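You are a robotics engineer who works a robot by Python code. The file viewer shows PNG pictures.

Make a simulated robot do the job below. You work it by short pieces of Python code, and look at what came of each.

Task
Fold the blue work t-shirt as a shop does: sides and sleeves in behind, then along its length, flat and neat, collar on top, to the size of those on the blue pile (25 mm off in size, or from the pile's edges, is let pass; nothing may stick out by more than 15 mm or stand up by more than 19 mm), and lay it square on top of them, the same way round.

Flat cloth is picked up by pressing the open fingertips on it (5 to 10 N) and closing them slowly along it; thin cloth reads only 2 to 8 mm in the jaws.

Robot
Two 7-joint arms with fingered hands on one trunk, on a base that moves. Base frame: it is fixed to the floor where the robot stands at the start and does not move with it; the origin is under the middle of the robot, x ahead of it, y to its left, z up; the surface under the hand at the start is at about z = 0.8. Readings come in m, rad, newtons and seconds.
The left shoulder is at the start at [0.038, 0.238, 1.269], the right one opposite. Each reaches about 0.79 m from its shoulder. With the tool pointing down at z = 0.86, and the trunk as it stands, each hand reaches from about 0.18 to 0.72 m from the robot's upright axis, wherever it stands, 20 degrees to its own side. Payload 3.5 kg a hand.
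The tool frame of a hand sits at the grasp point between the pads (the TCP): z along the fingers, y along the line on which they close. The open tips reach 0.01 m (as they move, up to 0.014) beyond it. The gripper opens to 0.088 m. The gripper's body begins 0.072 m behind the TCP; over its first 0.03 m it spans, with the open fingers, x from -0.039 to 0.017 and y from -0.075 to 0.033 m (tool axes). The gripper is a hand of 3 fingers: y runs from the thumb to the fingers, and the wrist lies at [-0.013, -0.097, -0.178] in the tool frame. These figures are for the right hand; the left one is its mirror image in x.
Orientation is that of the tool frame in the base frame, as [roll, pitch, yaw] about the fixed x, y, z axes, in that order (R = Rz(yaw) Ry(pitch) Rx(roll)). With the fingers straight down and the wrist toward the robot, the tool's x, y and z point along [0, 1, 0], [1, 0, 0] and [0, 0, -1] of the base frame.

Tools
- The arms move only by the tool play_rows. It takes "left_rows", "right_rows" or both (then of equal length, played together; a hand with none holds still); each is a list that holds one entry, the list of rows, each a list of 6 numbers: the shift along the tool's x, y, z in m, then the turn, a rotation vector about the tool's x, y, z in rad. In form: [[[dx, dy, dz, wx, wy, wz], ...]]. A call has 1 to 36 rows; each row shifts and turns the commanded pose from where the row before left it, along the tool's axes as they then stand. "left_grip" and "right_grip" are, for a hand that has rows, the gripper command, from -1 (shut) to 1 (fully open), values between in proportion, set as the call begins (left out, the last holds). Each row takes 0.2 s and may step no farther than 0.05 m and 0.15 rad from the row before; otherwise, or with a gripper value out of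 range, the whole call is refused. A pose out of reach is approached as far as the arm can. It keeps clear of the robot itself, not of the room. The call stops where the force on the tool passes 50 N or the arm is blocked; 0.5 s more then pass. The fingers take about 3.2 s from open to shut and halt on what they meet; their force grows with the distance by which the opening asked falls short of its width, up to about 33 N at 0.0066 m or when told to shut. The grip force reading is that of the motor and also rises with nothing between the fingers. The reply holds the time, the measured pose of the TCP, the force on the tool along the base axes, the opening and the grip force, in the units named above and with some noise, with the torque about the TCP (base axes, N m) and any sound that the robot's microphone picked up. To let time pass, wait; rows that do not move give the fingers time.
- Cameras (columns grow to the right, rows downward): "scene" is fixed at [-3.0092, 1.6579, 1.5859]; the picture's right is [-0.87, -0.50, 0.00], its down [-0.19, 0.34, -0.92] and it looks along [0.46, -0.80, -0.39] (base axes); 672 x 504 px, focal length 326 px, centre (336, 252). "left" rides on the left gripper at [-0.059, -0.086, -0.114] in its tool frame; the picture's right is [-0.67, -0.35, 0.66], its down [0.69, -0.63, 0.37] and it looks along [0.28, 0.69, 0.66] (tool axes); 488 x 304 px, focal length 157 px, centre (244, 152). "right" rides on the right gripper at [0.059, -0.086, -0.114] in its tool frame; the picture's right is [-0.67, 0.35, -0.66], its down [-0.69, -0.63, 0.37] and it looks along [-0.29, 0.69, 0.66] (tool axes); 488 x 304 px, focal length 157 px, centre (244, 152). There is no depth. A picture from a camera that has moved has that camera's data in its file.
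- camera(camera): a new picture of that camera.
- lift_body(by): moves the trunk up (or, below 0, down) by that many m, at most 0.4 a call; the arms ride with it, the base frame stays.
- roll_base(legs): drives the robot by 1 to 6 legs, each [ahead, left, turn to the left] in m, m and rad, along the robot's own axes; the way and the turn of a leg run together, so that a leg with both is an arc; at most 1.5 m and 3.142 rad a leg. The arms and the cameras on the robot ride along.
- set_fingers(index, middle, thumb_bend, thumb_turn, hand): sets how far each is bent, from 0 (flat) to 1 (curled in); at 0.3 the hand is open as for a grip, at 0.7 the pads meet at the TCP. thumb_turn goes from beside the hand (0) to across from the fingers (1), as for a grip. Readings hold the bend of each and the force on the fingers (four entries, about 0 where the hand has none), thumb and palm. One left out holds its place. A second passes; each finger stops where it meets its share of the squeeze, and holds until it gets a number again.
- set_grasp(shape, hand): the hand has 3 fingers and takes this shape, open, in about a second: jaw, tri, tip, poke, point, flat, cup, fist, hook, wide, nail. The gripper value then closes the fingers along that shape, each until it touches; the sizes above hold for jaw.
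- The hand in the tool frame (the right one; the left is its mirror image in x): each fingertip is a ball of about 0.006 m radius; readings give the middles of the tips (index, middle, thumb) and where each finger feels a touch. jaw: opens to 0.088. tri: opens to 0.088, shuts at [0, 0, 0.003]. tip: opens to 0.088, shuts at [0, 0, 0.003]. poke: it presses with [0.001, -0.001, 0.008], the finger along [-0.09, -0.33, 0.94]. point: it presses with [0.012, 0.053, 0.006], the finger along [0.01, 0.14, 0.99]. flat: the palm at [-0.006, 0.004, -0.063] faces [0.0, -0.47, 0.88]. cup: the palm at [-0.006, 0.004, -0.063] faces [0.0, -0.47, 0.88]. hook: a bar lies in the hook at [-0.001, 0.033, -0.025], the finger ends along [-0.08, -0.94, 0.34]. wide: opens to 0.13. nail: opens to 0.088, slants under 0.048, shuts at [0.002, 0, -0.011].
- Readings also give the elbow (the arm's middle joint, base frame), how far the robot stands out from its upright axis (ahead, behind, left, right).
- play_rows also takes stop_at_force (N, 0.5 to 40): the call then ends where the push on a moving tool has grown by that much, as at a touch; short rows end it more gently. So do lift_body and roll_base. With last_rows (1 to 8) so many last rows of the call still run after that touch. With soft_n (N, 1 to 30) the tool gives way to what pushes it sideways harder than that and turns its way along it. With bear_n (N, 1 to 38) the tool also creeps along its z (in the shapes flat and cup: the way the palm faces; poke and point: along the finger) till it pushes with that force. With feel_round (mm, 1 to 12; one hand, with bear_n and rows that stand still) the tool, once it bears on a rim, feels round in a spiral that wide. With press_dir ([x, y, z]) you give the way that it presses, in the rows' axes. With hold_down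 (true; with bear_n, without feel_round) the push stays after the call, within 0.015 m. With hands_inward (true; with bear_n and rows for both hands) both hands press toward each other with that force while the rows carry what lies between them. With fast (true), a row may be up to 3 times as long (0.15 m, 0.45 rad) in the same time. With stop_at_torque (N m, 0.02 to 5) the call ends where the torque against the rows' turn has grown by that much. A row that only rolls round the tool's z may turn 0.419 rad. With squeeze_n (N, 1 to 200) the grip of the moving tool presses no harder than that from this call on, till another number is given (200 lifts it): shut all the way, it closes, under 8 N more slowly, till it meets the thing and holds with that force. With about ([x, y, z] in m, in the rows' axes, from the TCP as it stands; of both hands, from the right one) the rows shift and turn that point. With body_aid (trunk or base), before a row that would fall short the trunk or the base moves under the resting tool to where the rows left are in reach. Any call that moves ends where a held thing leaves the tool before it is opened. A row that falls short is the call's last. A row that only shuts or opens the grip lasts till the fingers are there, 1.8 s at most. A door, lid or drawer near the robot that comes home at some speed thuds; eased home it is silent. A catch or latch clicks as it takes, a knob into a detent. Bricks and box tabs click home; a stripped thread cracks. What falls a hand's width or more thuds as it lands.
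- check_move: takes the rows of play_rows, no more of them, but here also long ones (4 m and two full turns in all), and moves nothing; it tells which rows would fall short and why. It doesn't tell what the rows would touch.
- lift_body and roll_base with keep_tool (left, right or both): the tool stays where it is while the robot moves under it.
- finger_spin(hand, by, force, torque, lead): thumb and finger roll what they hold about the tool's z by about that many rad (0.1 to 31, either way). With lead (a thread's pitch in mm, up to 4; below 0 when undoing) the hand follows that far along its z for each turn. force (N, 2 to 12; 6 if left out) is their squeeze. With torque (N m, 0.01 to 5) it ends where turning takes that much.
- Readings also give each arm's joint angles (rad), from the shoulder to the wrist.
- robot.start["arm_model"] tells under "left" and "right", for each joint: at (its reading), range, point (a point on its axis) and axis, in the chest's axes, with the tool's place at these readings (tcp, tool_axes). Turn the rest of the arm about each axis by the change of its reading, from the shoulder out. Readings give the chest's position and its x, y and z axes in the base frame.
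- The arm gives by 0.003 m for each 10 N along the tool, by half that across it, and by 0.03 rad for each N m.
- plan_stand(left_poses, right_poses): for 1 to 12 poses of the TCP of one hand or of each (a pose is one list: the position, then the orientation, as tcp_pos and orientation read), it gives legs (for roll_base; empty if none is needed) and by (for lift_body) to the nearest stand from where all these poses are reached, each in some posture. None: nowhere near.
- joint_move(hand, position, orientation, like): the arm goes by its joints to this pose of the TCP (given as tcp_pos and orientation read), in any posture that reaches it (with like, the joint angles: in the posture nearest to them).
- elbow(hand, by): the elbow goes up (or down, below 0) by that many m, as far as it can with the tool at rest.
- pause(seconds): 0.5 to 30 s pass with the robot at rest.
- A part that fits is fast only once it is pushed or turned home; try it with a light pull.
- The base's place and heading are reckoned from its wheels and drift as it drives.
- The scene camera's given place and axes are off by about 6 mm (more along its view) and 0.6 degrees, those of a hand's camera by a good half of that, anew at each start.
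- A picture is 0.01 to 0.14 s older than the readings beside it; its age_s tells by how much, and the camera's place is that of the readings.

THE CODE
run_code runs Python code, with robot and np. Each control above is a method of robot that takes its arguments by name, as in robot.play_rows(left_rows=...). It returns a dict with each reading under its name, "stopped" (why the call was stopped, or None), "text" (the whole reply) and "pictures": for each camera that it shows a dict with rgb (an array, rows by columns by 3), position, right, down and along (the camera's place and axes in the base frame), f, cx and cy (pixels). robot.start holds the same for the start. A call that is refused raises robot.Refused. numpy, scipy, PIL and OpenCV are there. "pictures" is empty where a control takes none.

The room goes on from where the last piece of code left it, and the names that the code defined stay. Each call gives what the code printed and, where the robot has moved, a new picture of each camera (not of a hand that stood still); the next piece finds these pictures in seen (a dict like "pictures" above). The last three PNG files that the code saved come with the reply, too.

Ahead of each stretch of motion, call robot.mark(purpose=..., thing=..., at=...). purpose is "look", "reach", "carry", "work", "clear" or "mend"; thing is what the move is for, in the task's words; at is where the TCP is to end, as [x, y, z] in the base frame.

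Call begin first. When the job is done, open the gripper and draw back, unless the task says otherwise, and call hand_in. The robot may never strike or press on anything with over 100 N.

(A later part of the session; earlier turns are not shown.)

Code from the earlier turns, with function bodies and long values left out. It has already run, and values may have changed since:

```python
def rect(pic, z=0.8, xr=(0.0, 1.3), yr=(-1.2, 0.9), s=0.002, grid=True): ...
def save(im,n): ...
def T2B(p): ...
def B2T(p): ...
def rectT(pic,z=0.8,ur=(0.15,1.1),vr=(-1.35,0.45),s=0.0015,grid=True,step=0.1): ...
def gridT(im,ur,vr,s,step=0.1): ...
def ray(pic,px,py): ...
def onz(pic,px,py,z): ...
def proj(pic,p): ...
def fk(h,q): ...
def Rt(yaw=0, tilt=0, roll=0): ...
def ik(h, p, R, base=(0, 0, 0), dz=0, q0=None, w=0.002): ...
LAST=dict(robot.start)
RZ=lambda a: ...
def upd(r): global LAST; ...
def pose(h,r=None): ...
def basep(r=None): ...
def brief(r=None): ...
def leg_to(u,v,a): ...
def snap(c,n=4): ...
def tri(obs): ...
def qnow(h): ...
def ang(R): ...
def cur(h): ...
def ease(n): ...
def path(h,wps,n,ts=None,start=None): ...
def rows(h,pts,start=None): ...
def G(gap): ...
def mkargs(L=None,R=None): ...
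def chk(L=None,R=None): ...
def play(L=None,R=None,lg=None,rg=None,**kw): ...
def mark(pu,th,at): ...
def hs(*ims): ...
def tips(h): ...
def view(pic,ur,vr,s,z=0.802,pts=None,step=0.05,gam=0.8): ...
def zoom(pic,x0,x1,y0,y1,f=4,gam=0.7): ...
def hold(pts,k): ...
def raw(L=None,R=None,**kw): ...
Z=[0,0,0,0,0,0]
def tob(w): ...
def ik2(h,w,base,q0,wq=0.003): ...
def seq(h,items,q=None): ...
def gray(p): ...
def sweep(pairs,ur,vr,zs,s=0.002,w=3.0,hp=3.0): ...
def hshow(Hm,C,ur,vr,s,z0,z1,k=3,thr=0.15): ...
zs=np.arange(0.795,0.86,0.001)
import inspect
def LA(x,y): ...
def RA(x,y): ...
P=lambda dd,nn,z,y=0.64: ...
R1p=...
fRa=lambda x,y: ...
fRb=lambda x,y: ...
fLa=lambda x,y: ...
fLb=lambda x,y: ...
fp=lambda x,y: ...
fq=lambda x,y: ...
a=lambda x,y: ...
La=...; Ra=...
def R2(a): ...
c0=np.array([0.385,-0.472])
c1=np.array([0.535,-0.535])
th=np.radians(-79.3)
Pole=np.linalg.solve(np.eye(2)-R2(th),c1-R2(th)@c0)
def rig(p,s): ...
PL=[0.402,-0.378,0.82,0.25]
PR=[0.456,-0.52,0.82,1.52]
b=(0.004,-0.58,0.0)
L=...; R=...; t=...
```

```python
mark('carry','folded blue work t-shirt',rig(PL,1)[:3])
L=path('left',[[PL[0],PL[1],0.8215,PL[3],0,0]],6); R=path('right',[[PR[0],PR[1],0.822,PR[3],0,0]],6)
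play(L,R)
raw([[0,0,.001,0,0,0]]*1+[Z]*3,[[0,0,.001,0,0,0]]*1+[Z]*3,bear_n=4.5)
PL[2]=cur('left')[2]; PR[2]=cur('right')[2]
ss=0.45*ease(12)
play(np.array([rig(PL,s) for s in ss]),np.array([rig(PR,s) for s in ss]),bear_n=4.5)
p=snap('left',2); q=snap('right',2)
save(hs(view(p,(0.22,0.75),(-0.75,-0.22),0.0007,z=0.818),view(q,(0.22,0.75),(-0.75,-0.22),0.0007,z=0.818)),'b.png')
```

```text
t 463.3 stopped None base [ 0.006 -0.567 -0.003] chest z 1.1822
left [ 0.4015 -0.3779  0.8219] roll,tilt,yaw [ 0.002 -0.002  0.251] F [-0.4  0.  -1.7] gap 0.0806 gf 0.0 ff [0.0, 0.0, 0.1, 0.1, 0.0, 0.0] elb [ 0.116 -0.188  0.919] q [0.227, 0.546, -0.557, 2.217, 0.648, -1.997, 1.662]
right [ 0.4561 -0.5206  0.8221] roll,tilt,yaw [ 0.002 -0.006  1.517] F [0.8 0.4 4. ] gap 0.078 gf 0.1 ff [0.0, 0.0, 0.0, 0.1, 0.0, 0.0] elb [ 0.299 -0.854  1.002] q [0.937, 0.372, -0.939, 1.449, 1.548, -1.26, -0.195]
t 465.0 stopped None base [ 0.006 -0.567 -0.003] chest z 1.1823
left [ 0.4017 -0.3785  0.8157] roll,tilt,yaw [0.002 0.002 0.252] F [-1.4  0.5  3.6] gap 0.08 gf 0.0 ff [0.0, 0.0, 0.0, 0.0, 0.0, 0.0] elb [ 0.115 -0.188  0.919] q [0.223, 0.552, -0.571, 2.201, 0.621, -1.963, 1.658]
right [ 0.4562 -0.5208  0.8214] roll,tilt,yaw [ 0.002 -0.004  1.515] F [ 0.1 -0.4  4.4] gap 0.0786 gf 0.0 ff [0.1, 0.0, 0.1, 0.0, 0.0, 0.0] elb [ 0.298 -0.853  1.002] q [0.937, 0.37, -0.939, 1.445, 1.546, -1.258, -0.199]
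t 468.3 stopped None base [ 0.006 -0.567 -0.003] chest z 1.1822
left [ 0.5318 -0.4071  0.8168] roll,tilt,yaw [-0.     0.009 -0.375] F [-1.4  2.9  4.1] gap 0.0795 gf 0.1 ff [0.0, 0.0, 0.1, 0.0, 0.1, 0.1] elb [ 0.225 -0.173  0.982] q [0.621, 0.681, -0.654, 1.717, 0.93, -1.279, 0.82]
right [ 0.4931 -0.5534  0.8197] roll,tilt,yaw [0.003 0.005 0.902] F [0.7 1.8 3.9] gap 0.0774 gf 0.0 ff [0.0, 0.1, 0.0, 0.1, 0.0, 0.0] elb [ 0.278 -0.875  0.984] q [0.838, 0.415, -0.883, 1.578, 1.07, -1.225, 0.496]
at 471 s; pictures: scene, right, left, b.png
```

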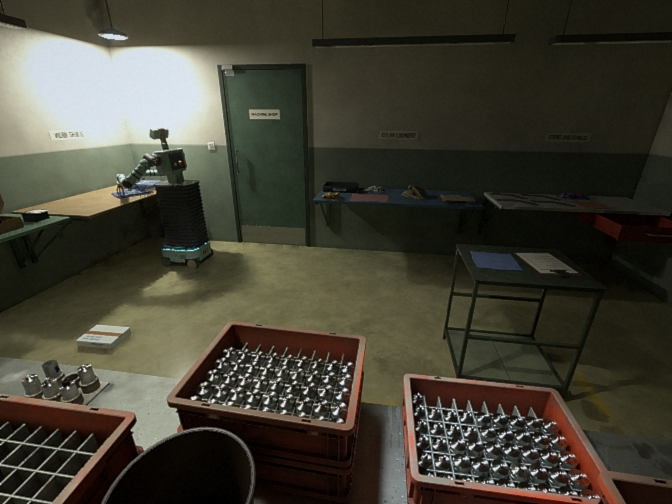

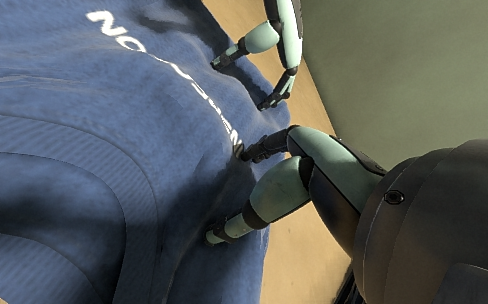

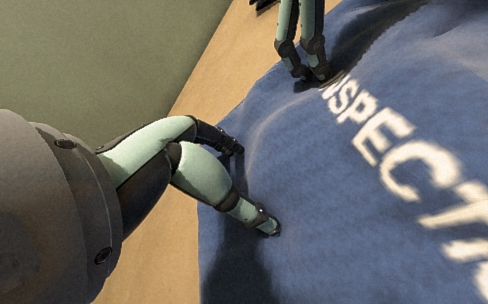

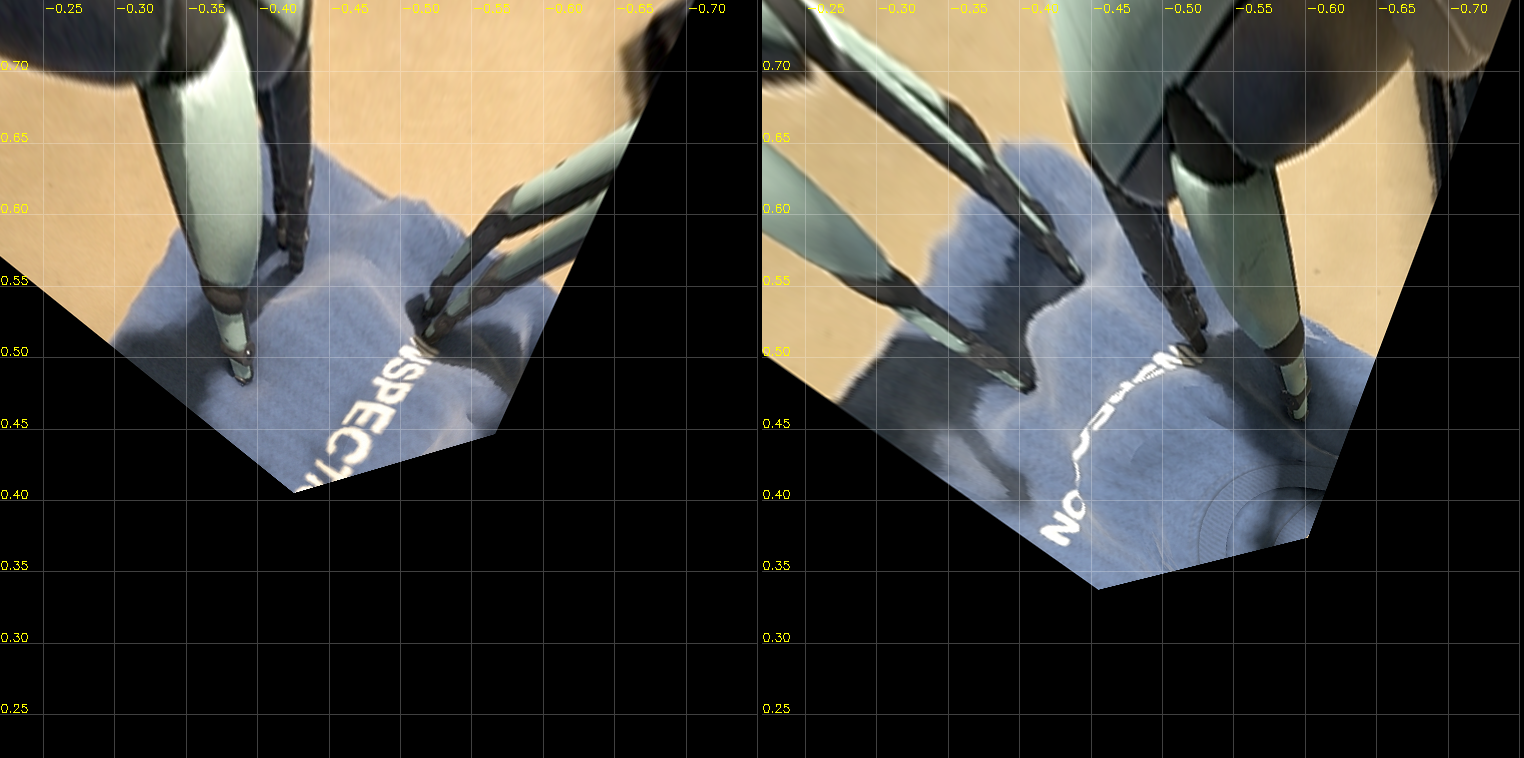

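```python
PL[2]=cur('left')[2]; PR[2]=cur('right')[2]
ss=0.45+0.55*ease(14)
play(np.array([rig(PL,s) for s in ss]),np.array([rig(PR,s) for s in ss]),bear_n=4.5)
mark('clear','folded blue work t-shirt',[0.52,-0.42,0.95])
l0=cur('left'); r0=cur('right')
L=path('left',[[l0[0],l0[1],0.865,l0[3],0,0],[0.56,-0.46,0.93,-0.75,0,0],[0.50,-0.40,0.96,-0.45,0,0]],12)
R=path('right',[[r0[0],r0[1],0.865,r0[3],0,0],[0.48,-0.68,0.93,0.45,0,0],[0.47,-0.73,0.96,0.6,0,0]],12)
t=chk(L,R)
if 'short' not in t:
    play(L,R,lg=0.05,rg=0.05)
    La=snap('left',4); Ra=snap('right',4)
    save(hs(view(La,(0.3,0.85),(-1.05,-0.33),0.0008,z=0.818),view(Ra,(0.3,0.85),(-1.05,-0.33),0.0008,z=0.818)),'b.png')
    save(hs(zoom(La,0,488,0,304,1.9,0.7),zoom(Ra,0,488,0,304,1.9,0.7)),'c.png')
```

```text
t 476.4 stopped None base [ 0.006 -0.567 -0.003] chest z 1.1823
left [ 0.6319 -0.5345  0.8169] roll,tilt,yaw [-0.005  0.006 -1.131] F [-2.1  4.   5.2] gap 0.0792 gf 0.0 ff [0.1, 0.0, 0.0, 0.0, 0.1, 0.1] elb [ 0.337 -0.341  1.054] q [1.159, 0.227, -0.663, 0.599, 1.607, -1.138, -0.571]
right [ 0.5008 -0.6135  0.8192] roll,tilt,yaw [0.002 0.006 0.138] F [2.2 1.8 3.5] gap 0.078 gf 0.1 ff [0.0, 0.1, 0.0, 0.0, 0.0, 0.0] elb [ 0.234 -0.864  0.942] q [0.651, 0.33, -0.738, 1.726, 0.661, -1.677, 1.325]
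left_rows max step 0.034 0.116
right_rows max step 0.024 0.09
every row is in reach
left fingertips at the last pose, as now bent (base frame): [[0.646, -0.206, 0.955], [0.658, -0.194, 0.956], [0.561, -0.194, 0.959]]
right fingertips at the last pose, as now bent (base frame): [[0.715, -0.482, 0.954], [0.733, -0.481, 0.956], [0.67, -0.556, 0.958]]
t 480.1 stopped None base [ 0.006 -0.567 -0.003] chest z 1.1823
left [ 0.5004 -0.4011  0.9606] roll,tilt,yaw [ 0.005 -0.004 -0.45 ] F [-0.2  0.3 -1.5] gap 0.0508 gf 0.1 ff [0.1, 0.0, 0.0, 0.0, 0.1, 0.1] elb [ 0.253 -0.122  1.074] q [0.843, 0.967, -0.649, 2.04, 1.361, -1.548, 1.049]
right [ 0.47   -0.7296  0.9595] roll,tilt,yaw [-0.003 -0.002  0.595] F [ 1.   0.8 -0.8] gap 0.0502 gf 0.0 ff [0.0, 0.0, 0.0, 0.1, 0.0, 0.0] elb [ 0.225 -0.978  0.997] q [0.63, 0.716, -0.34, 2.112, 1.431, -1.848, 0.86]
at 480 s; pictures: scene, right, left, b.png, c.png
```

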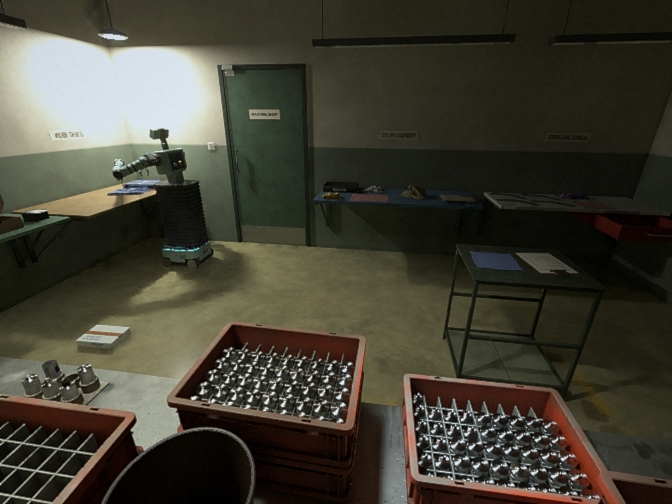

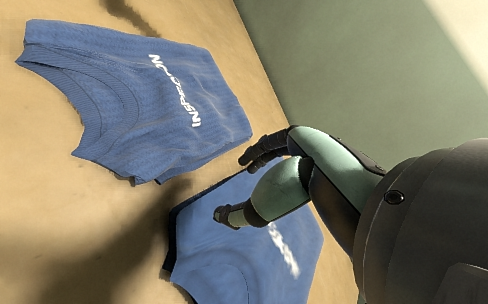

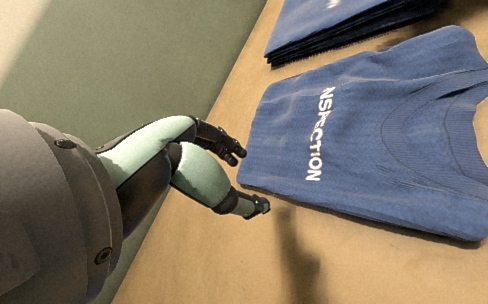

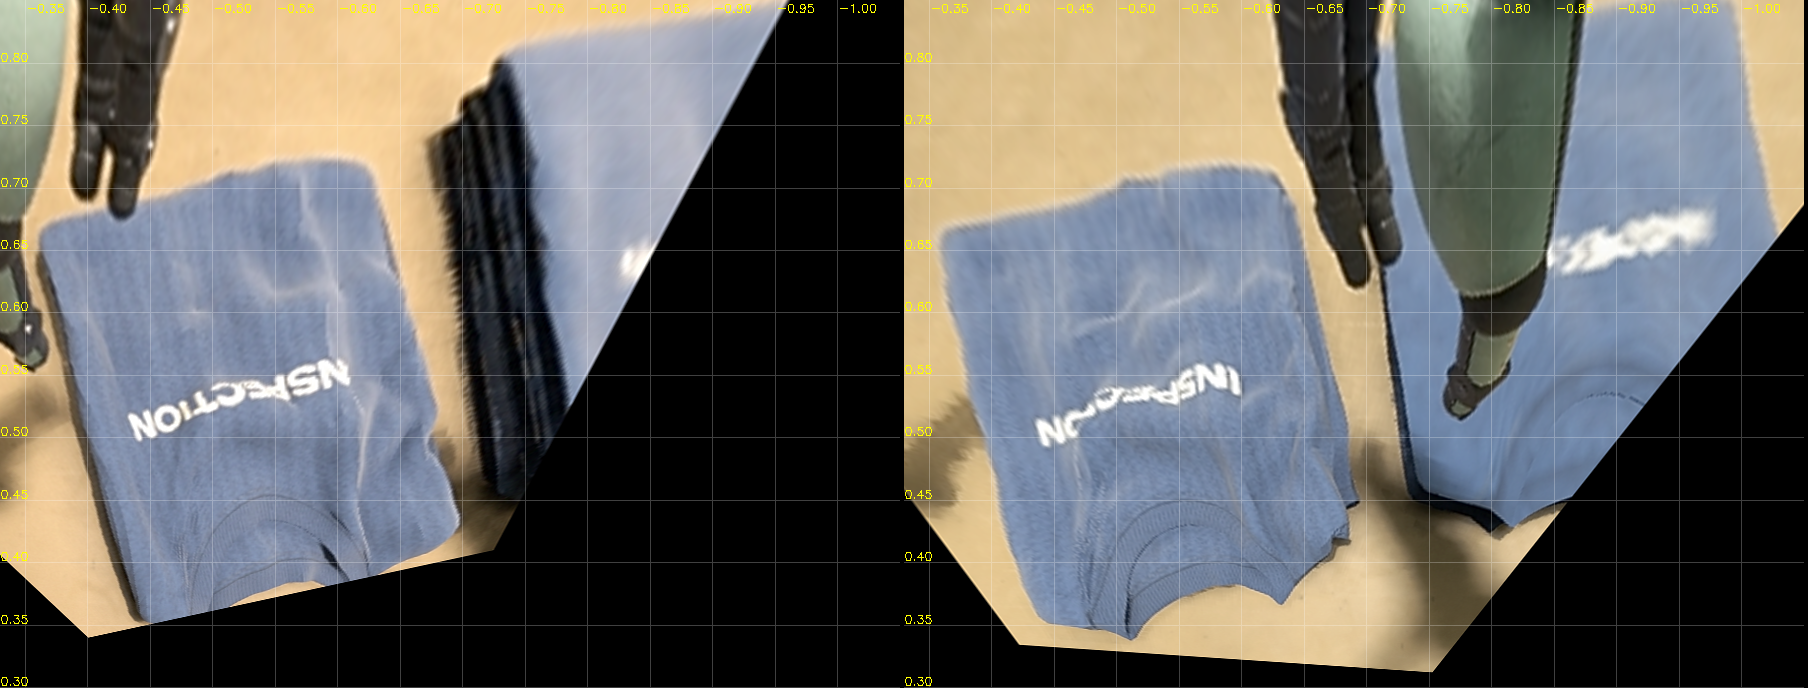

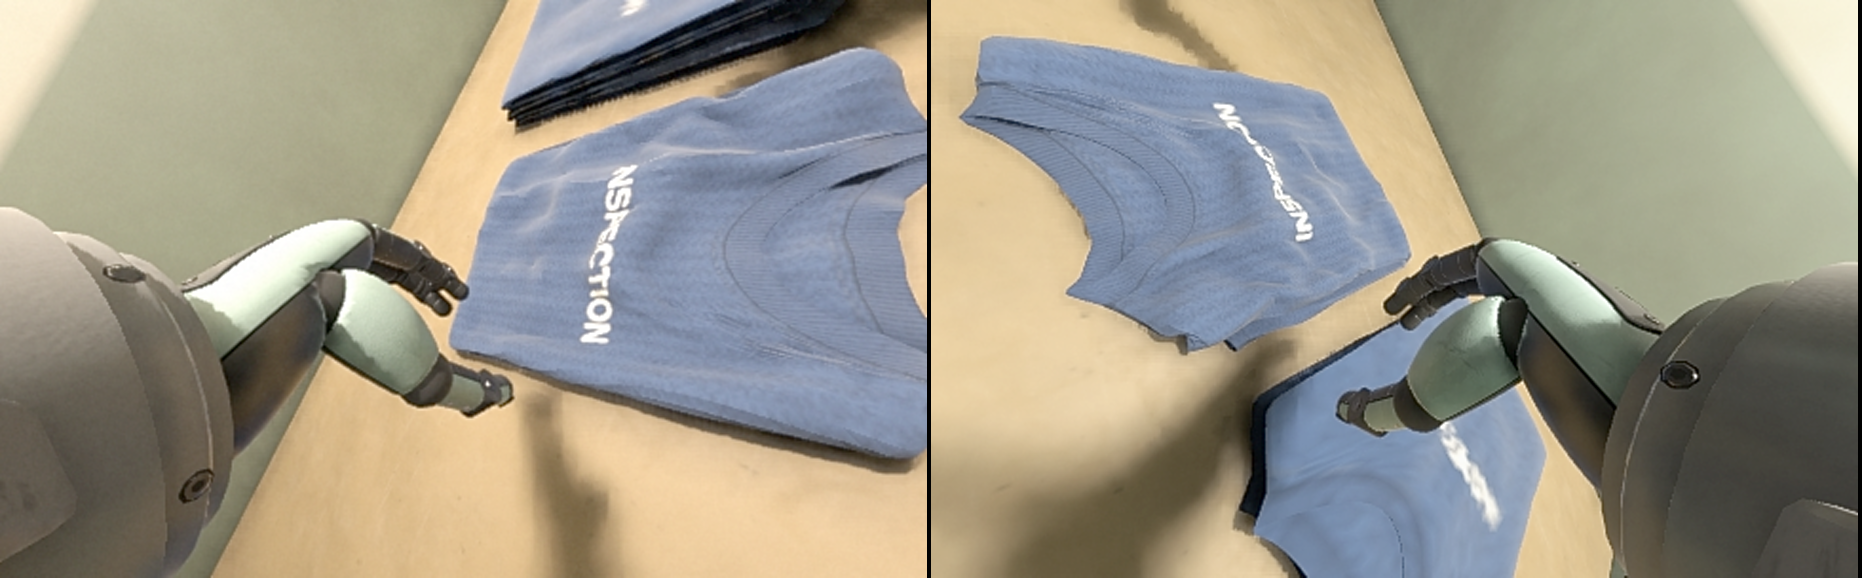

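```python
save(hs(zoom(Ra,140,340,150,304,5,0.7),zoom(La,250,460,0,90,4.5,0.6)),'c.png')
zs2=np.arange(0.82,0.86,0.001)
ur,vr=(0.40,0.84),(-1.06,-0.68)
Hm,C=sweep([(Ra,R1p)],ur,vr,zs2)
save(hs(hshow(Hm,C,ur,vr,0.002,0.8,0.86,k=3),view(Ra,ur,vr,0.002/3,z=0.84),view(R1p,ur,vr,0.002/3,z=0.84)),'h.png')
```

```text
at 480 s; pictures: c.png, h.png
```

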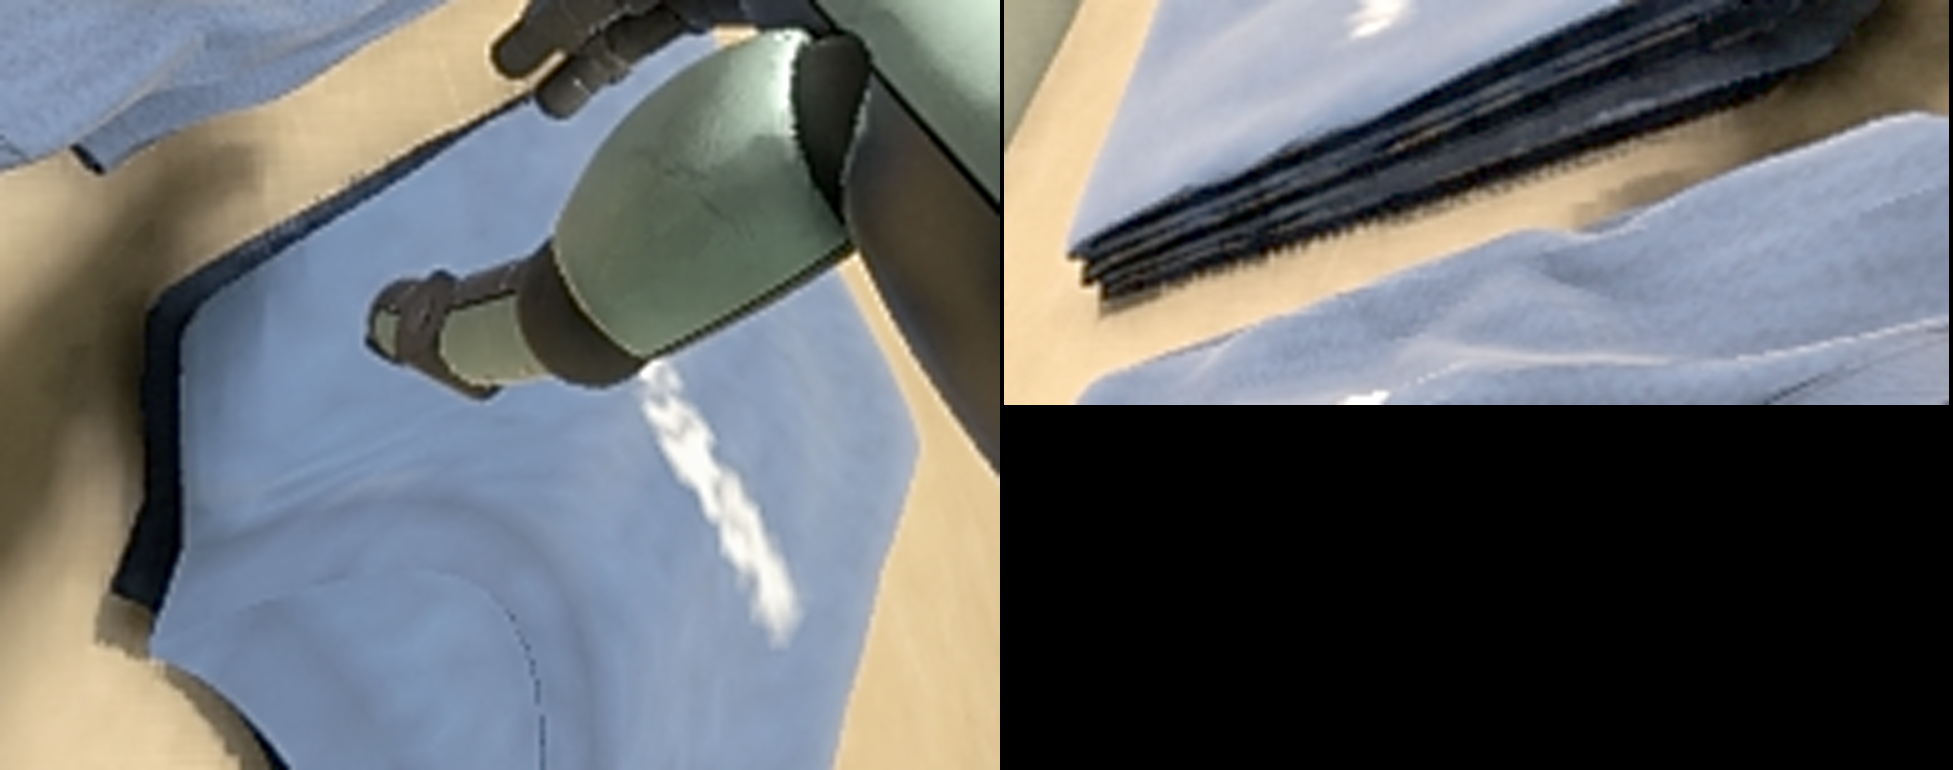

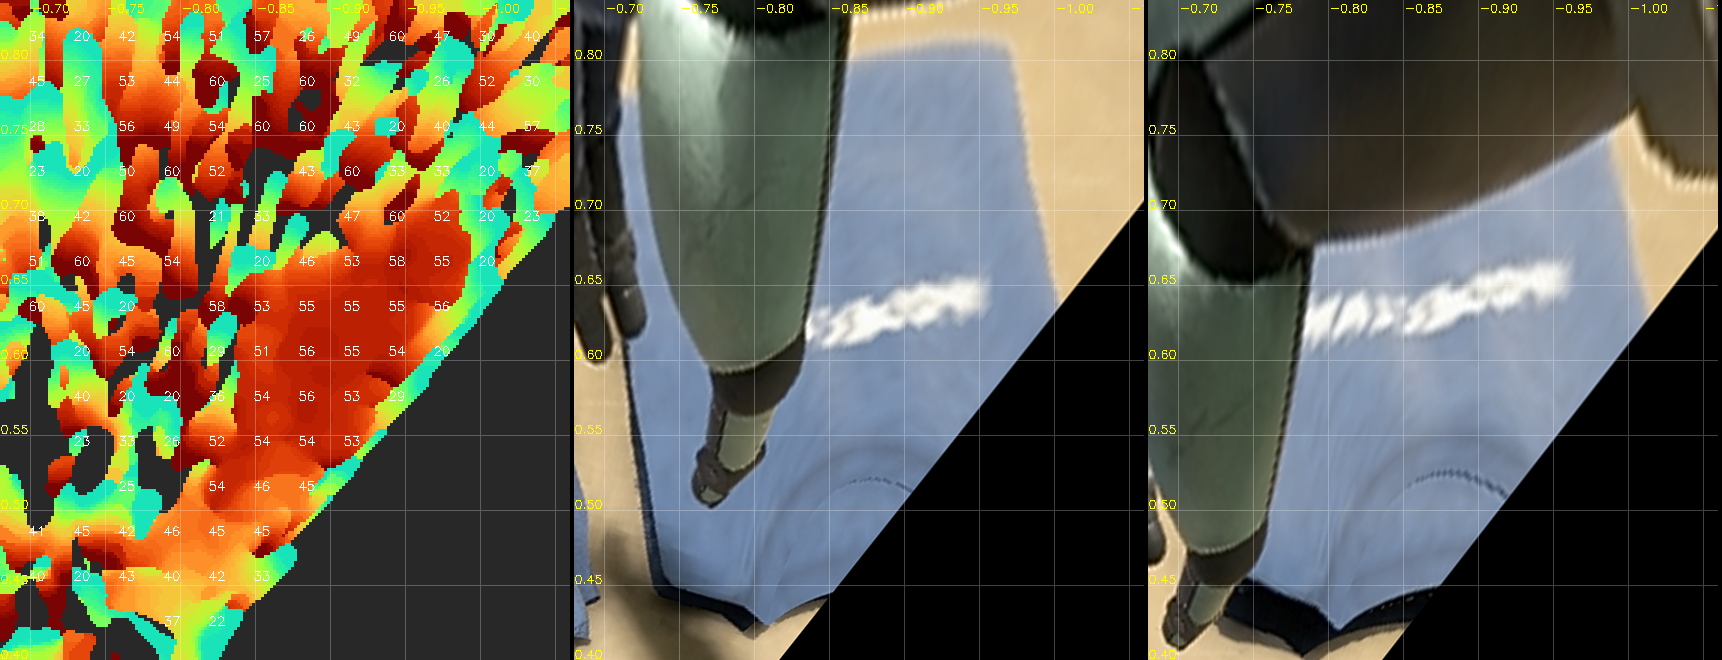

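```python
sc=snap('scene',2)
for px in [(200,238),(230,241),(305,247)]:
    print(px,onz(sc,*px,0.0).round(2))
def segd(a0,a1,b0,b1):
    t=np.linspace(0,1,15)[:,None]; A=a0+(a1-a0)*t; B=b0+(b1-b0)*t
    return np.linalg.norm(A[:,None]-B[None],axis=2).min()
def caps(h,w,pts):
    p=np.array(w[:3]); R=Rt(*(list(w[3:])+[0]*(6-len(w)))); s=1 if h=='right' else -1
    T=lambda x:p+R@np.array([s*x[0],x[1],x[2]])
    wr=T([-0.013,-0.097,-0.178])
    return [(pts[3],wr,0.05),(wr,T([-0.011,-0.03,-0.09]),0.042),(T([0,0.02,-0.06]),T([0,0,0]),0.028),(T([0.059,-0.086,-0.114]),T([0.03,-0.07,-0.13]),0.025),(pts[1],pts[3],0.06)]
qL0=np.array([0.843,0.967,-0.649,2.04,1.361,-1.548,1.049]); qR0=np.array([0.63,0.716,-0.34,2.112,1.431,-1.848,0.86])
def both(wl,wr,b,show=True):
    ql,qr=qL0,qR0
    for k in range(2): ql,el,pl=ik2('left',wl,b,ql); qr,er,pr=ik2('right',wr,b,qr)
    d=min(segd(a[0],a[1],c[0],c[1])-a[2]-c[2] for a in caps('left',wl,pl) for c in caps('right',wr,pr))
    if show: print(np.round(wl,2),np.round(wr,2),b,'err %.0f %.0f clear %.0f elbow q %.2f %.2f'%(el*1e3,er*1e3,d*1e3,ql[3],qr[3]))
    return el,er,d
F=[0.72,-0.955,0.875]; N=[0.525,-0.985,0.875]
print('A: left far')
for b in [(0.012,-0.95,0.0),(0.012,-1.05,0.0),(0.0,-0.92,-0.25),(0.0,-1.0,-0.25),(-0.02,-0.88,-0.5)]:
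    for yn in (0.16,0.9,1.7):
        both(F+[0.0,0.1,0],N+[yn,0,0],b)
print('B: right far')
for b in [(0.012,-0.78,0.0),(0.012,-0.86,0.0),(0.005,-0.87,0.2)]:
    for yn in (0.16,-0.6,-1.4):
        both(N+[yn,0,0],F+[0.25,0.1,0],b)
```

```text
(200, 238) [ 0.75 -1.11  0.  ]
(230, 241) [ 0.3  -1.23  0.  ]
(305, 247) [-0.71 -1.56  0.  ]
A: left far
[ 0.72 -0.96  0.88  0.    0.1   0.  ] [ 0.52 -0.98  0.88  0.16  0.    0.  ] (0.012, -0.95, 0.0) err 5 0 clear 34 elbow q 0.20 1.74
[ 0.72 -0.96  0.88  0.    0.1   0.  ] [ 0.52 -0.98  0.88  0.9   0.    0.  ] (0.012, -0.95, 0.0) err 5 0 clear 42 elbow q 0.20 1.64
[ 0.72 -0.96  0.88  0.    0.1   0.  ] [ 0.52 -0.98  0.88  1.7   0.    0.  ] (0.012, -0.95, 0.0) err 5 0 clear 15 elbow q 0.20 1.26
[ 0.72 -0.96  0.88  0.    0.1   0.  ] [ 0.52 -0.98  0.88  0.16  0.    0.  ] (0.012, -1.05, 0.0) err 0 0 clear 34 elbow q 0.76 1.48
[ 0.72 -0.96  0.88  0.    0.1   0.  ] [ 0.52 -0.98  0.88  0.9   0.    0.  ] (0.012, -1.05, 0.0) err 0 0 clear 42 elbow q 0.76 1.45
[ 0.72 -0.96  0.88  0.    0.1   0.  ] [ 0.52 -0.98  0.88  1.7   0.    0.  ] (0.012, -1.05, 0.0) err 0 0 clear 15 elbow q 0.76 1.05
[ 0.72 -0.96  0.88  0.    0.1   0.  ] [ 0.52 -0.98  0.88  0.16  0.    0.  ] (0.0, -0.92, -0.25) err 0 0 clear 43 elbow q 0.82 1.45
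[ 0.72 -0.96  0.88  0.    0.1   0.  ] [ 0.52 -0.98  0.88  0.9   0.    0.  ] (0.0, -0.92, -0.25) err 0 0 clear 42 elbow q 0.82 1.30
[ 0.72 -0.96  0.88  0.    0.1   0.  ] [ 0.52 -0.98  0.88  1.7   0.    0.  ] (0.0, -0.92, -0.25) err 0 0 clear 15 elbow q 0.82 0.70
[ 0.72 -0.96  0.88  0.    0.1   0.  ] [ 0.52 -0.98  0.88  0.16  0.    0.  ] (0.0, -1.0, -0.25) err 0 0 clear 43 elbow q 1.08 1.26
[ 0.72 -0.96  0.88  0.    0.1   0.  ] [ 0.52 -0.98  0.88  0.9   0.    0.  ] (0.0, -1.0, -0.25) err 0 0 clear 42 elbow q 1.08 1.15
[ 0.72 -0.96  0.88  0.    0.1   0.  ] [ 0.52 -0.98  0.88  1.7   0.    0.  ] (0.0, -1.0, -0.25) err 0 0 clear 15 elbow q 1.08 0.38
[ 0.72 -0.96  0.88  0.    0.1   0.  ] [ 0.52 -0.98  0.88  0.16  0.    0.  ] (-0.02, -0.88, -0.5) err 0 0 clear 43 elbow q 1.04 1.04
[ 0.72 -0.96  0.88  0.    0.1   0.  ] [ 0.52 -0.98  0.88  0.9   0.    0.  ] (-0.02, -0.88, -0.5) err 0 0 clear 42 elbow q 1.04 0.69
[ 0.72 -0.96  0.88  0.    0.1   0.  ] [ 0.52 -0.98  0.88  1.7   0.    0.  ] (-0.02, -0.88, -0.5) err 0 38 clear 15 elbow q 1.04 0.19
B: right far
[ 0.52 -0.98  0.88  0.16  0.    0.  ] [ 0.72 -0.96  0.88  0.25  0.1   0.  ] (0.012, -0.78, 0.0) err 0 0 clear -39 elbow q 0.52 0.85
[ 0.52 -0.98  0.88 -0.6   0.    0.  ] [ 0.72 -0.96  0.88  0.25  0.1   0.  ] (0.012, -0.78, 0.0) err 0 0 clear 5 elbow q 0.94 0.85
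[ 0.52 -0.98  0.88 -1.4   0.    0.  ] [ 0.72 -0.96  0.88  0.25  0.1   0.  ] (0.012, -0.78, 0.0) err 0 0 clear 6 elbow q 0.58 0.85
[ 0.52 -0.98  0.88  0.16  0.    0.  ] [ 0.72 -0.96  0.88  0.25  0.1   0.  ] (0.012, -0.86, 0.0) err 0 0 clear -20 elbow q 1.14 0.76
[ 0.52 -0.98  0.88 -0.6   0.    0.  ] [ 0.72 -0.96  0.88  0.25  0.1   0.  ] (0.012, -0.86, 0.0) err 0 0 clear 17 elbow q 1.32 0.76
[ 0.52 -0.98  0.88 -1.4   0.    0.  ] [ 0.72 -0.96  0.88  0.25  0.1   0.  ] (0.012, -0.86, 0.0) err 0 0 clear 13 elbow q 1.05 0.76
[ 0.52 -0.98  0.88  0.16  0.    0.  ] [ 0.72 -0.96  0.88  0.25  0.1   0.  ] (0.005, -0.87, 0.2) err 0 0 clear -22 elbow q 0.82 1.11
[ 0.52 -0.98  0.88 -0.6   0.    0.  ] [ 0.72 -0.96  0.88  0.25  0.1   0.  ] (0.005, -0.87, 0.2) err 0 0 clear 20 elbow q 1.02 1.11
[ 0.52 -0.98  0.88 -1.4   0.    0.  ] [ 0.72 -0.96  0.88  0.25  0.1   0.  ] (0.005, -0.87, 0.2) err 0 0 clear 15 elbow q 0.54 1.11
at 480 s; pictures: none, as the robot has not moved
```

```python
print([ (k,LAST[k]) for k in LAST if 'stand' in k or 'out' in k or 'ext' in k and k!='text'])
mark('reach','right edge of the folded blue work t-shirt',[0.655,-0.622,0.83])
L=path('left',[[0.47,-0.49,0.95,-1.0,0,0]],9); R=path('right',[[0.60,-0.69,0.96,0.55,0,0]],9)
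t=chk(L,R)
if 'short' not in t:
    play(L,R,lg=0.044,rg=0.044)
    Lb=snap('left',4); Rb=snap('right',4)
    zs2=np.arange(0.825,0.87,0.001)
    ur,vr=(0.40,0.84),(-1.06,-0.68)
    Hm,C=sweep([(Ra,Rb)],ur,vr,zs2)
    save(hs(hshow(Hm,C,ur,vr,0.002,0.8,0.87,k=3),view(Rb,ur,vr,0.002/3,z=0.85),view(Lb,ur,vr,0.002/3,z=0.85)),'h.png')
    save(hs(zoom(Lb,0,488,0,304,1.9,0.7),zoom(Rb,0,488,0,304,1.9,0.7)),'c.png')
```

```text
[('stands out', [0.55, 0.26, 0.52, 0.48]), ("left joints allow a turn about the tool's z of", [2.094, -1.222]), ("right joints allow a turn about the tool's z of", [0.873, -2.094]), ('left hand out of reach, approached as far as the arm can', 'row 1')]
left_rows max step 0.014 0.083
right_rows max step 0.021 0.007
every row is in reach
left fingertips at the last pose, as now bent (base frame): [[0.634, -0.315, 0.945], [0.642, -0.303, 0.946], [0.587, -0.273, 0.947]]
right fingertips at the last pose, as now bent (base frame): [[0.819, -0.406, 0.956], [0.831, -0.414, 0.956], [0.786, -0.457, 0.956]]
t 482.3 stopped None base [ 0.006 -0.567 -0.003] chest z 1.1823
left [ 0.4693 -0.4898  0.9497] roll,tilt,yaw [-0.004 -0.006 -1.004] F [-0.6  1.1  0.2] gap 0.0429 gf 0.1 ff [0.0, 0.0, 0.0, 0.1, 0.0, 0.0] elb [ 0.282 -0.163  1.058] q [0.918, 0.806, -0.731, 1.97, 1.538, -1.454, 0.545]
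right [ 0.601  -0.6895  0.9589] roll,tilt,yaw [ 0.002 -0.006  0.555] F [0.1 1.1 2. ] gap 0.0432 gf 0.1 ff [0.0, 0.0, 0.0, 0.0, 0.0, 0.0] elb [ 0.303 -0.898  1.027] q [0.941, 0.497, -0.405, 1.518, 1.276, -1.682, 0.614]
at 482 s; pictures: scene, right, left, h.png, c.png
```

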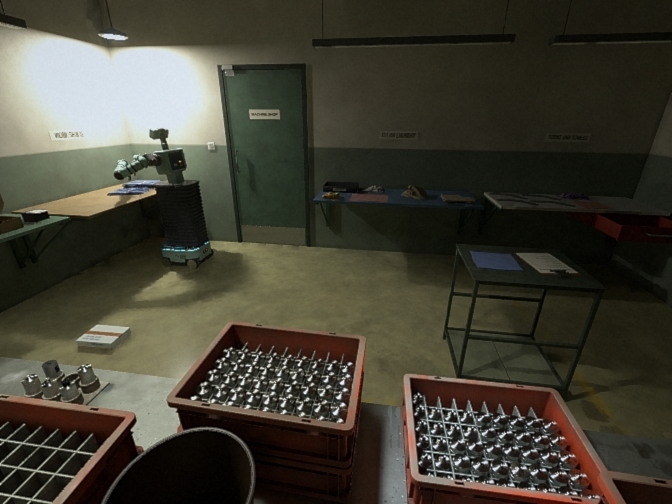

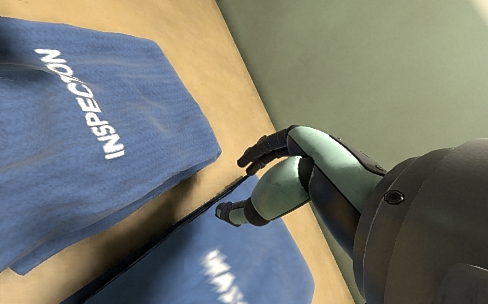

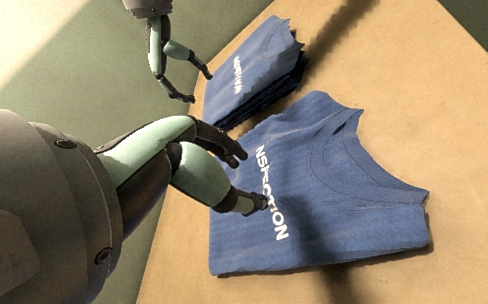

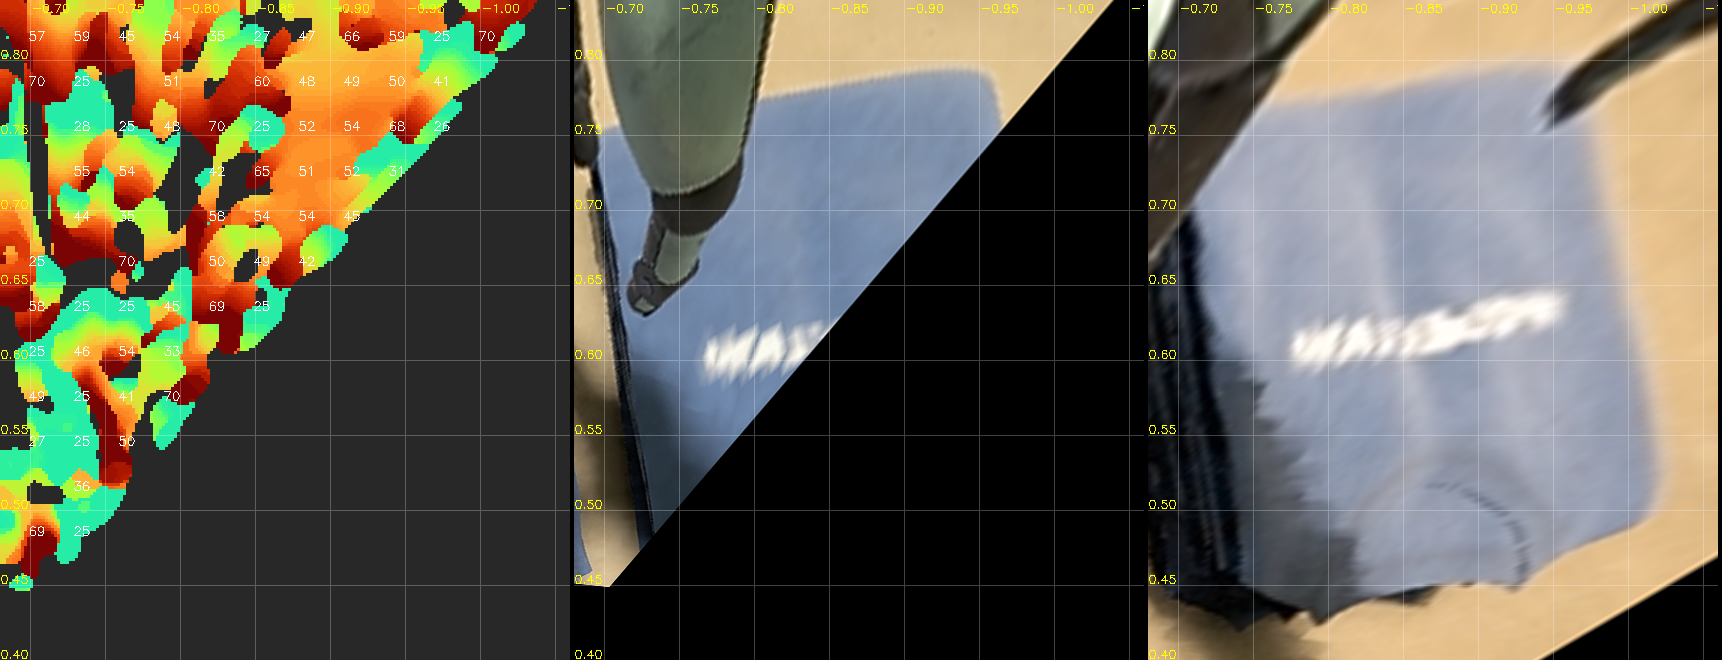

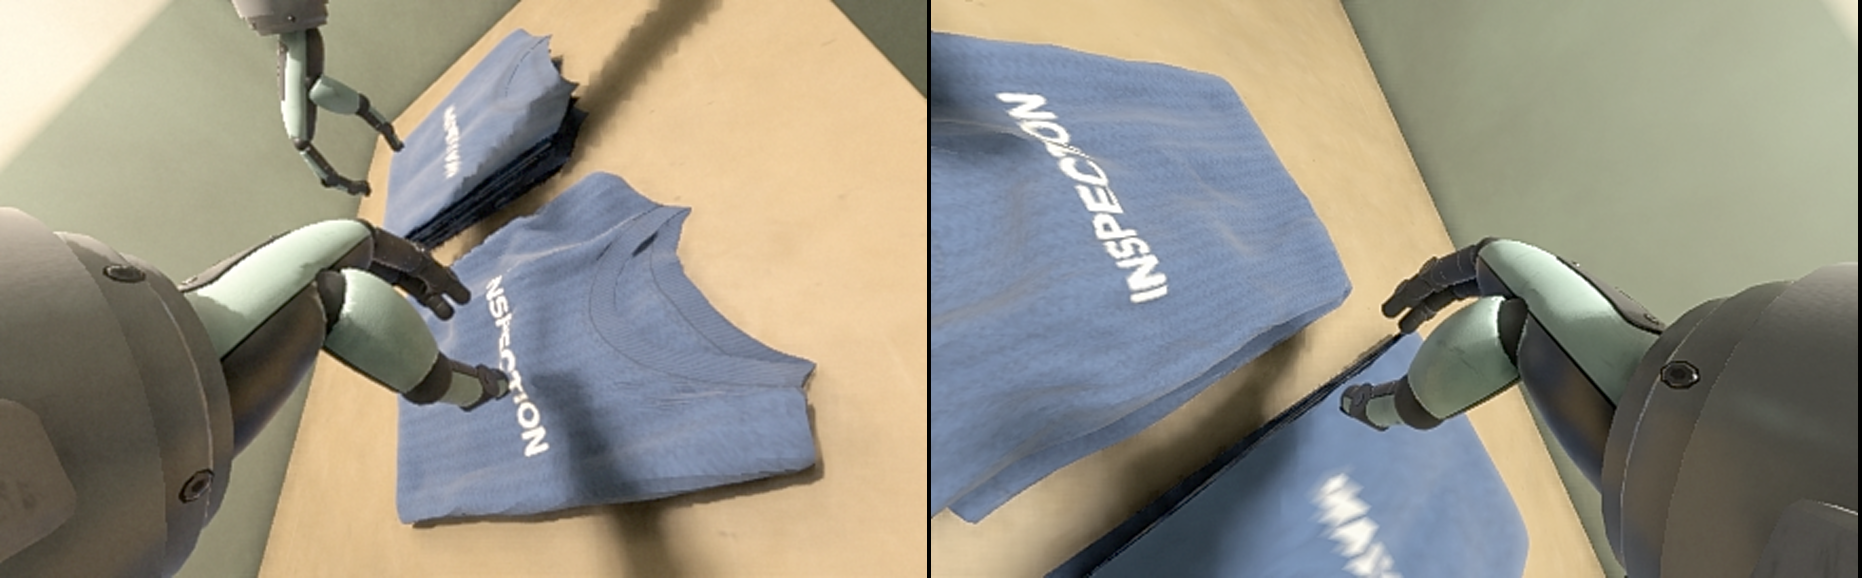

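```python
aK=np.radians(12); aP=np.radians(9.3)
K=lambda a,b:R2(aK)@np.array([a,b]); Pl=lambda a,b:R2(aP)@np.array([a,b])
pts=[K(0.512+d,-0.738) for d in (-0.028,0.028)]+[K(0.335,b) for b in (-0.742,-0.686)]
print(np.round(pts,3))
save(hs(view(Rb,(0.36,0.76),(-0.76,-0.5),0.0005,z=0.815,pts=pts,step=0.02),view(Ra,(0.36,0.76),(-0.76,-0.5),0.0005,z=0.815,pts=pts,step=0.02)),'b.png')
ur,vr=(0.32,0.74),(-0.72,-0.34)
Hm,C=sweep([(Ra,Rb)],ur,vr,zs); Hm2,C2=sweep([(La,Lb)],ur,vr,zs)
save(hs(hshow(Hm,C,ur,vr,0.002,0.8,0.86,k=4),hshow(Hm2,C2,ur,vr,0.002,0.8,0.86,k=4)),'h.png')
```

```text
[[ 0.627 -0.621]
 [ 0.682 -0.61 ]
 [ 0.482 -0.656]
 [ 0.47  -0.601]]
at 482 s; pictures: b.png, h.png
```

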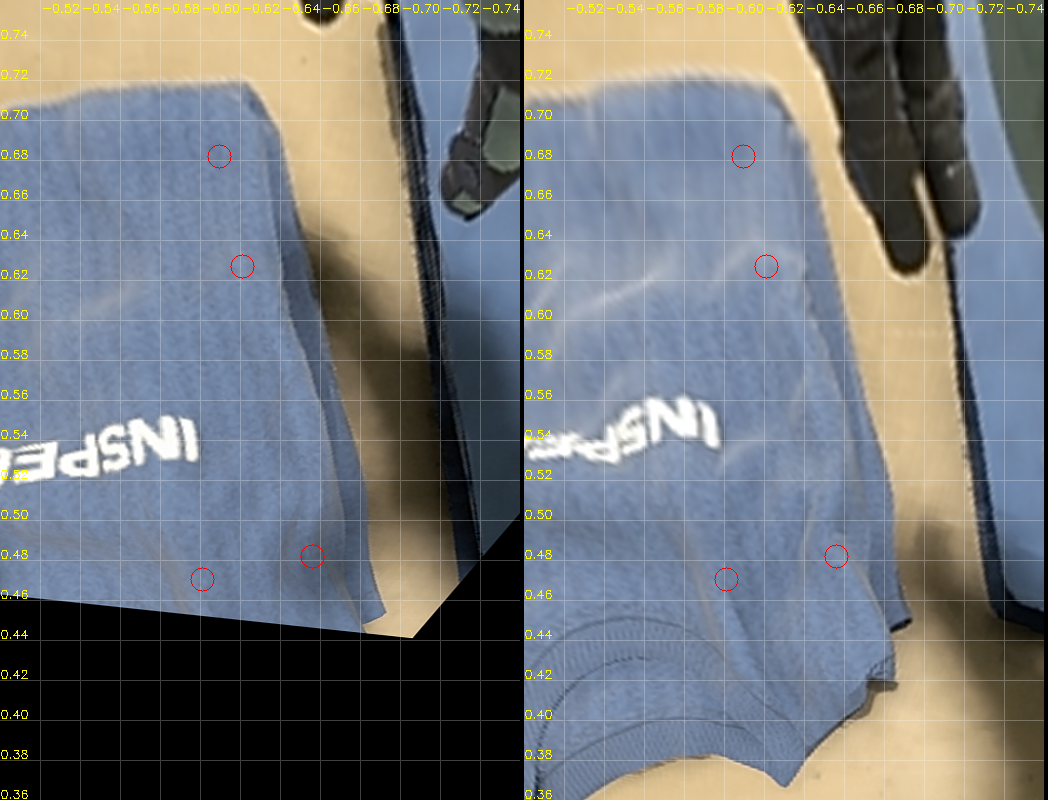

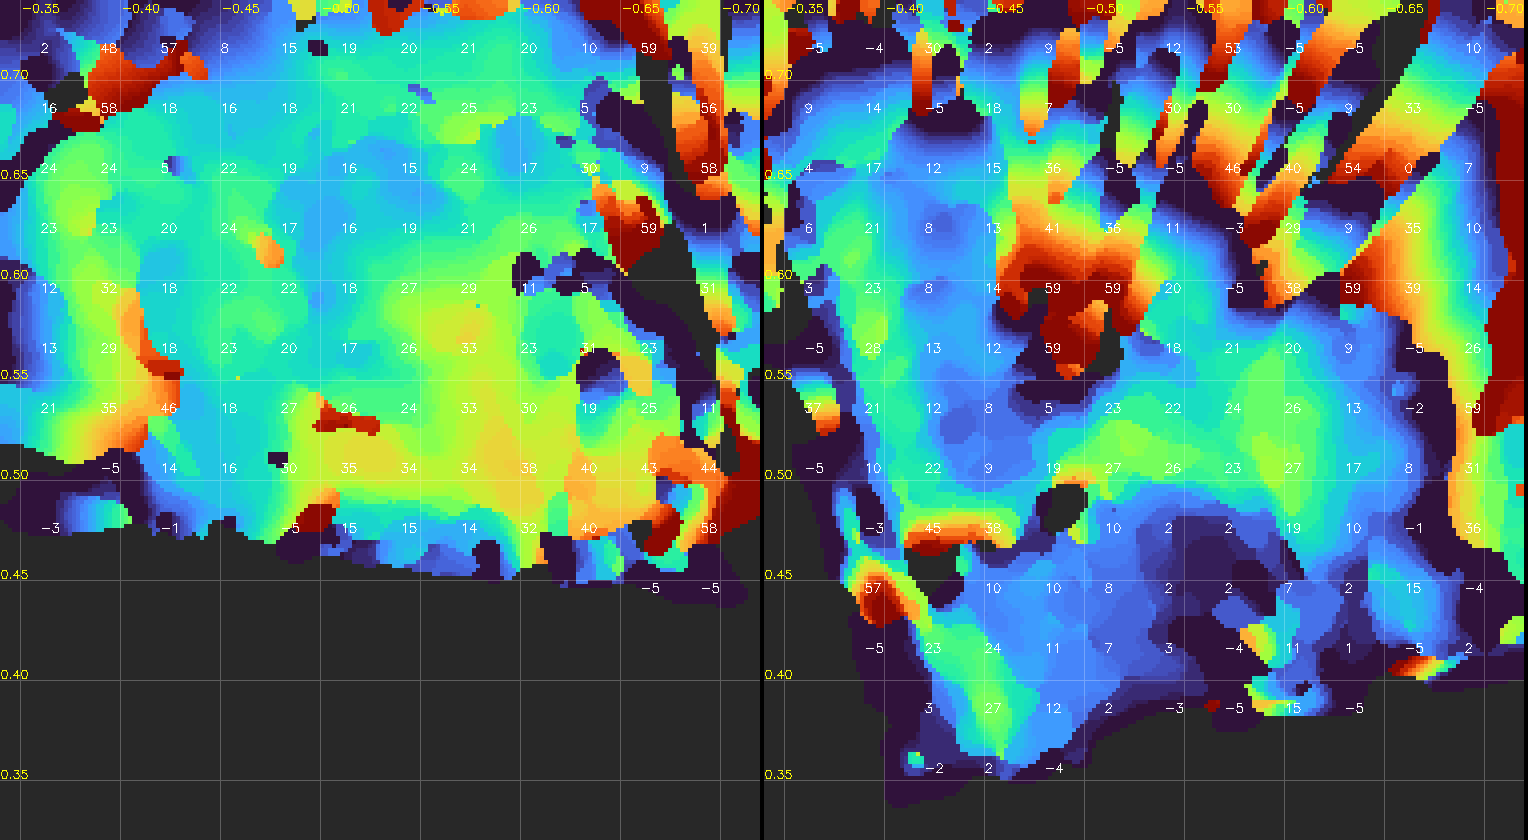

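```python
PL=[0.474,-0.630,0.822,-1.36,0,0]; PR=[0.655,-0.617,0.822,0.22,0,0]
L=path('left',[[0.472,-0.60,0.89,-1.33,0,0],[*PL[:2],0.85,*PL[3:]]],12); R=path('right',[[0.65,-0.625,0.89,0.25,0,0],[*PR[:2],0.85,*PR[3:]]],12)
L2=np.array([PL,[0.47,-0.608,0.82,-1.36,0,0],[0.475,-0.63,0.90,-1.36,0.1,0],[0.50,-0.72,0.915,-1.38,0.1,0]])
R2_=np.array([PR,[0.633,-0.622,0.82,0.22,0,0],[0.64,-0.645,0.90,0.22,0,0],[0.665,-0.738,0.915,0.2,0.05,0]])
t=chk(np.vstack([L,L2]),np.vstack([R,R2_]))
b=(0.006,-0.567,0)
for a,c in zip(L2,R2_): both(list(a),list(c),b)
b=(0.012,-0.77,0)
both([0.535,-0.935,0.875,-1.41,0.1,0],[0.70,-0.952,0.875,0.17,0.05,0],b)
both([0.535,-0.935,0.875,-1.41,0.25,0],[0.70,-0.952,0.875,0.4,0.05,0],b)
```

```text
left_rows max step 0.095 0.1
right_rows max step 0.097 0.054
every row is in reach
left fingertips at the last pose, as now bent (base frame): [[0.733, -0.522, 0.914], [0.745, -0.516, 0.915], [0.708, -0.473, 0.909]]
right fingertips at the last pose, as now bent (base frame): [[0.903, -0.437, 0.914], [0.911, -0.448, 0.914], [0.858, -0.471, 0.911]]
[ 0.47 -0.63  0.82 -1.36  0.    0.  ] [ 0.66 -0.62  0.82  0.22  0.    0.  ] (0.006, -0.567, 0) err 0 0 clear 16 elbow q 1.40 0.92
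[ 0.47 -0.61  0.82 -1.36  0.    0.  ] [ 0.63 -0.62  0.82  0.22  0.    0.  ] (0.006, -0.567, 0) err 0 0 clear -1 elbow q 1.46 1.09
[ 0.48 -0.63  0.9  -1.36  0.1   0.  ] [ 0.64 -0.64  0.9   0.22  0.    0.  ] (0.006, -0.567, 0) err 0 0 clear 6 elbow q 1.58 1.25
[ 0.5  -0.72  0.92 -1.38  0.1   0.  ] [ 0.66 -0.74  0.92  0.2   0.05  0.  ] (0.006, -0.567, 0) err 0 0 clear -0 elbow q 1.21 1.26
[ 0.54 -0.94  0.88 -1.41  0.1   0.  ] [ 0.7  -0.95  0.88  0.17  0.05  0.  ] (0.012, -0.77, 0) err 0 0 clear -1 elbow q 0.86 1.00
[ 0.54 -0.94  0.88 -1.41  0.25  0.  ] [ 0.7  -0.95  0.88  0.4   0.05  0.  ] (0.012, -0.77, 0) err 0 0 clear 14 elbow q 0.95 0.92
at 482 s; pictures: scene
```

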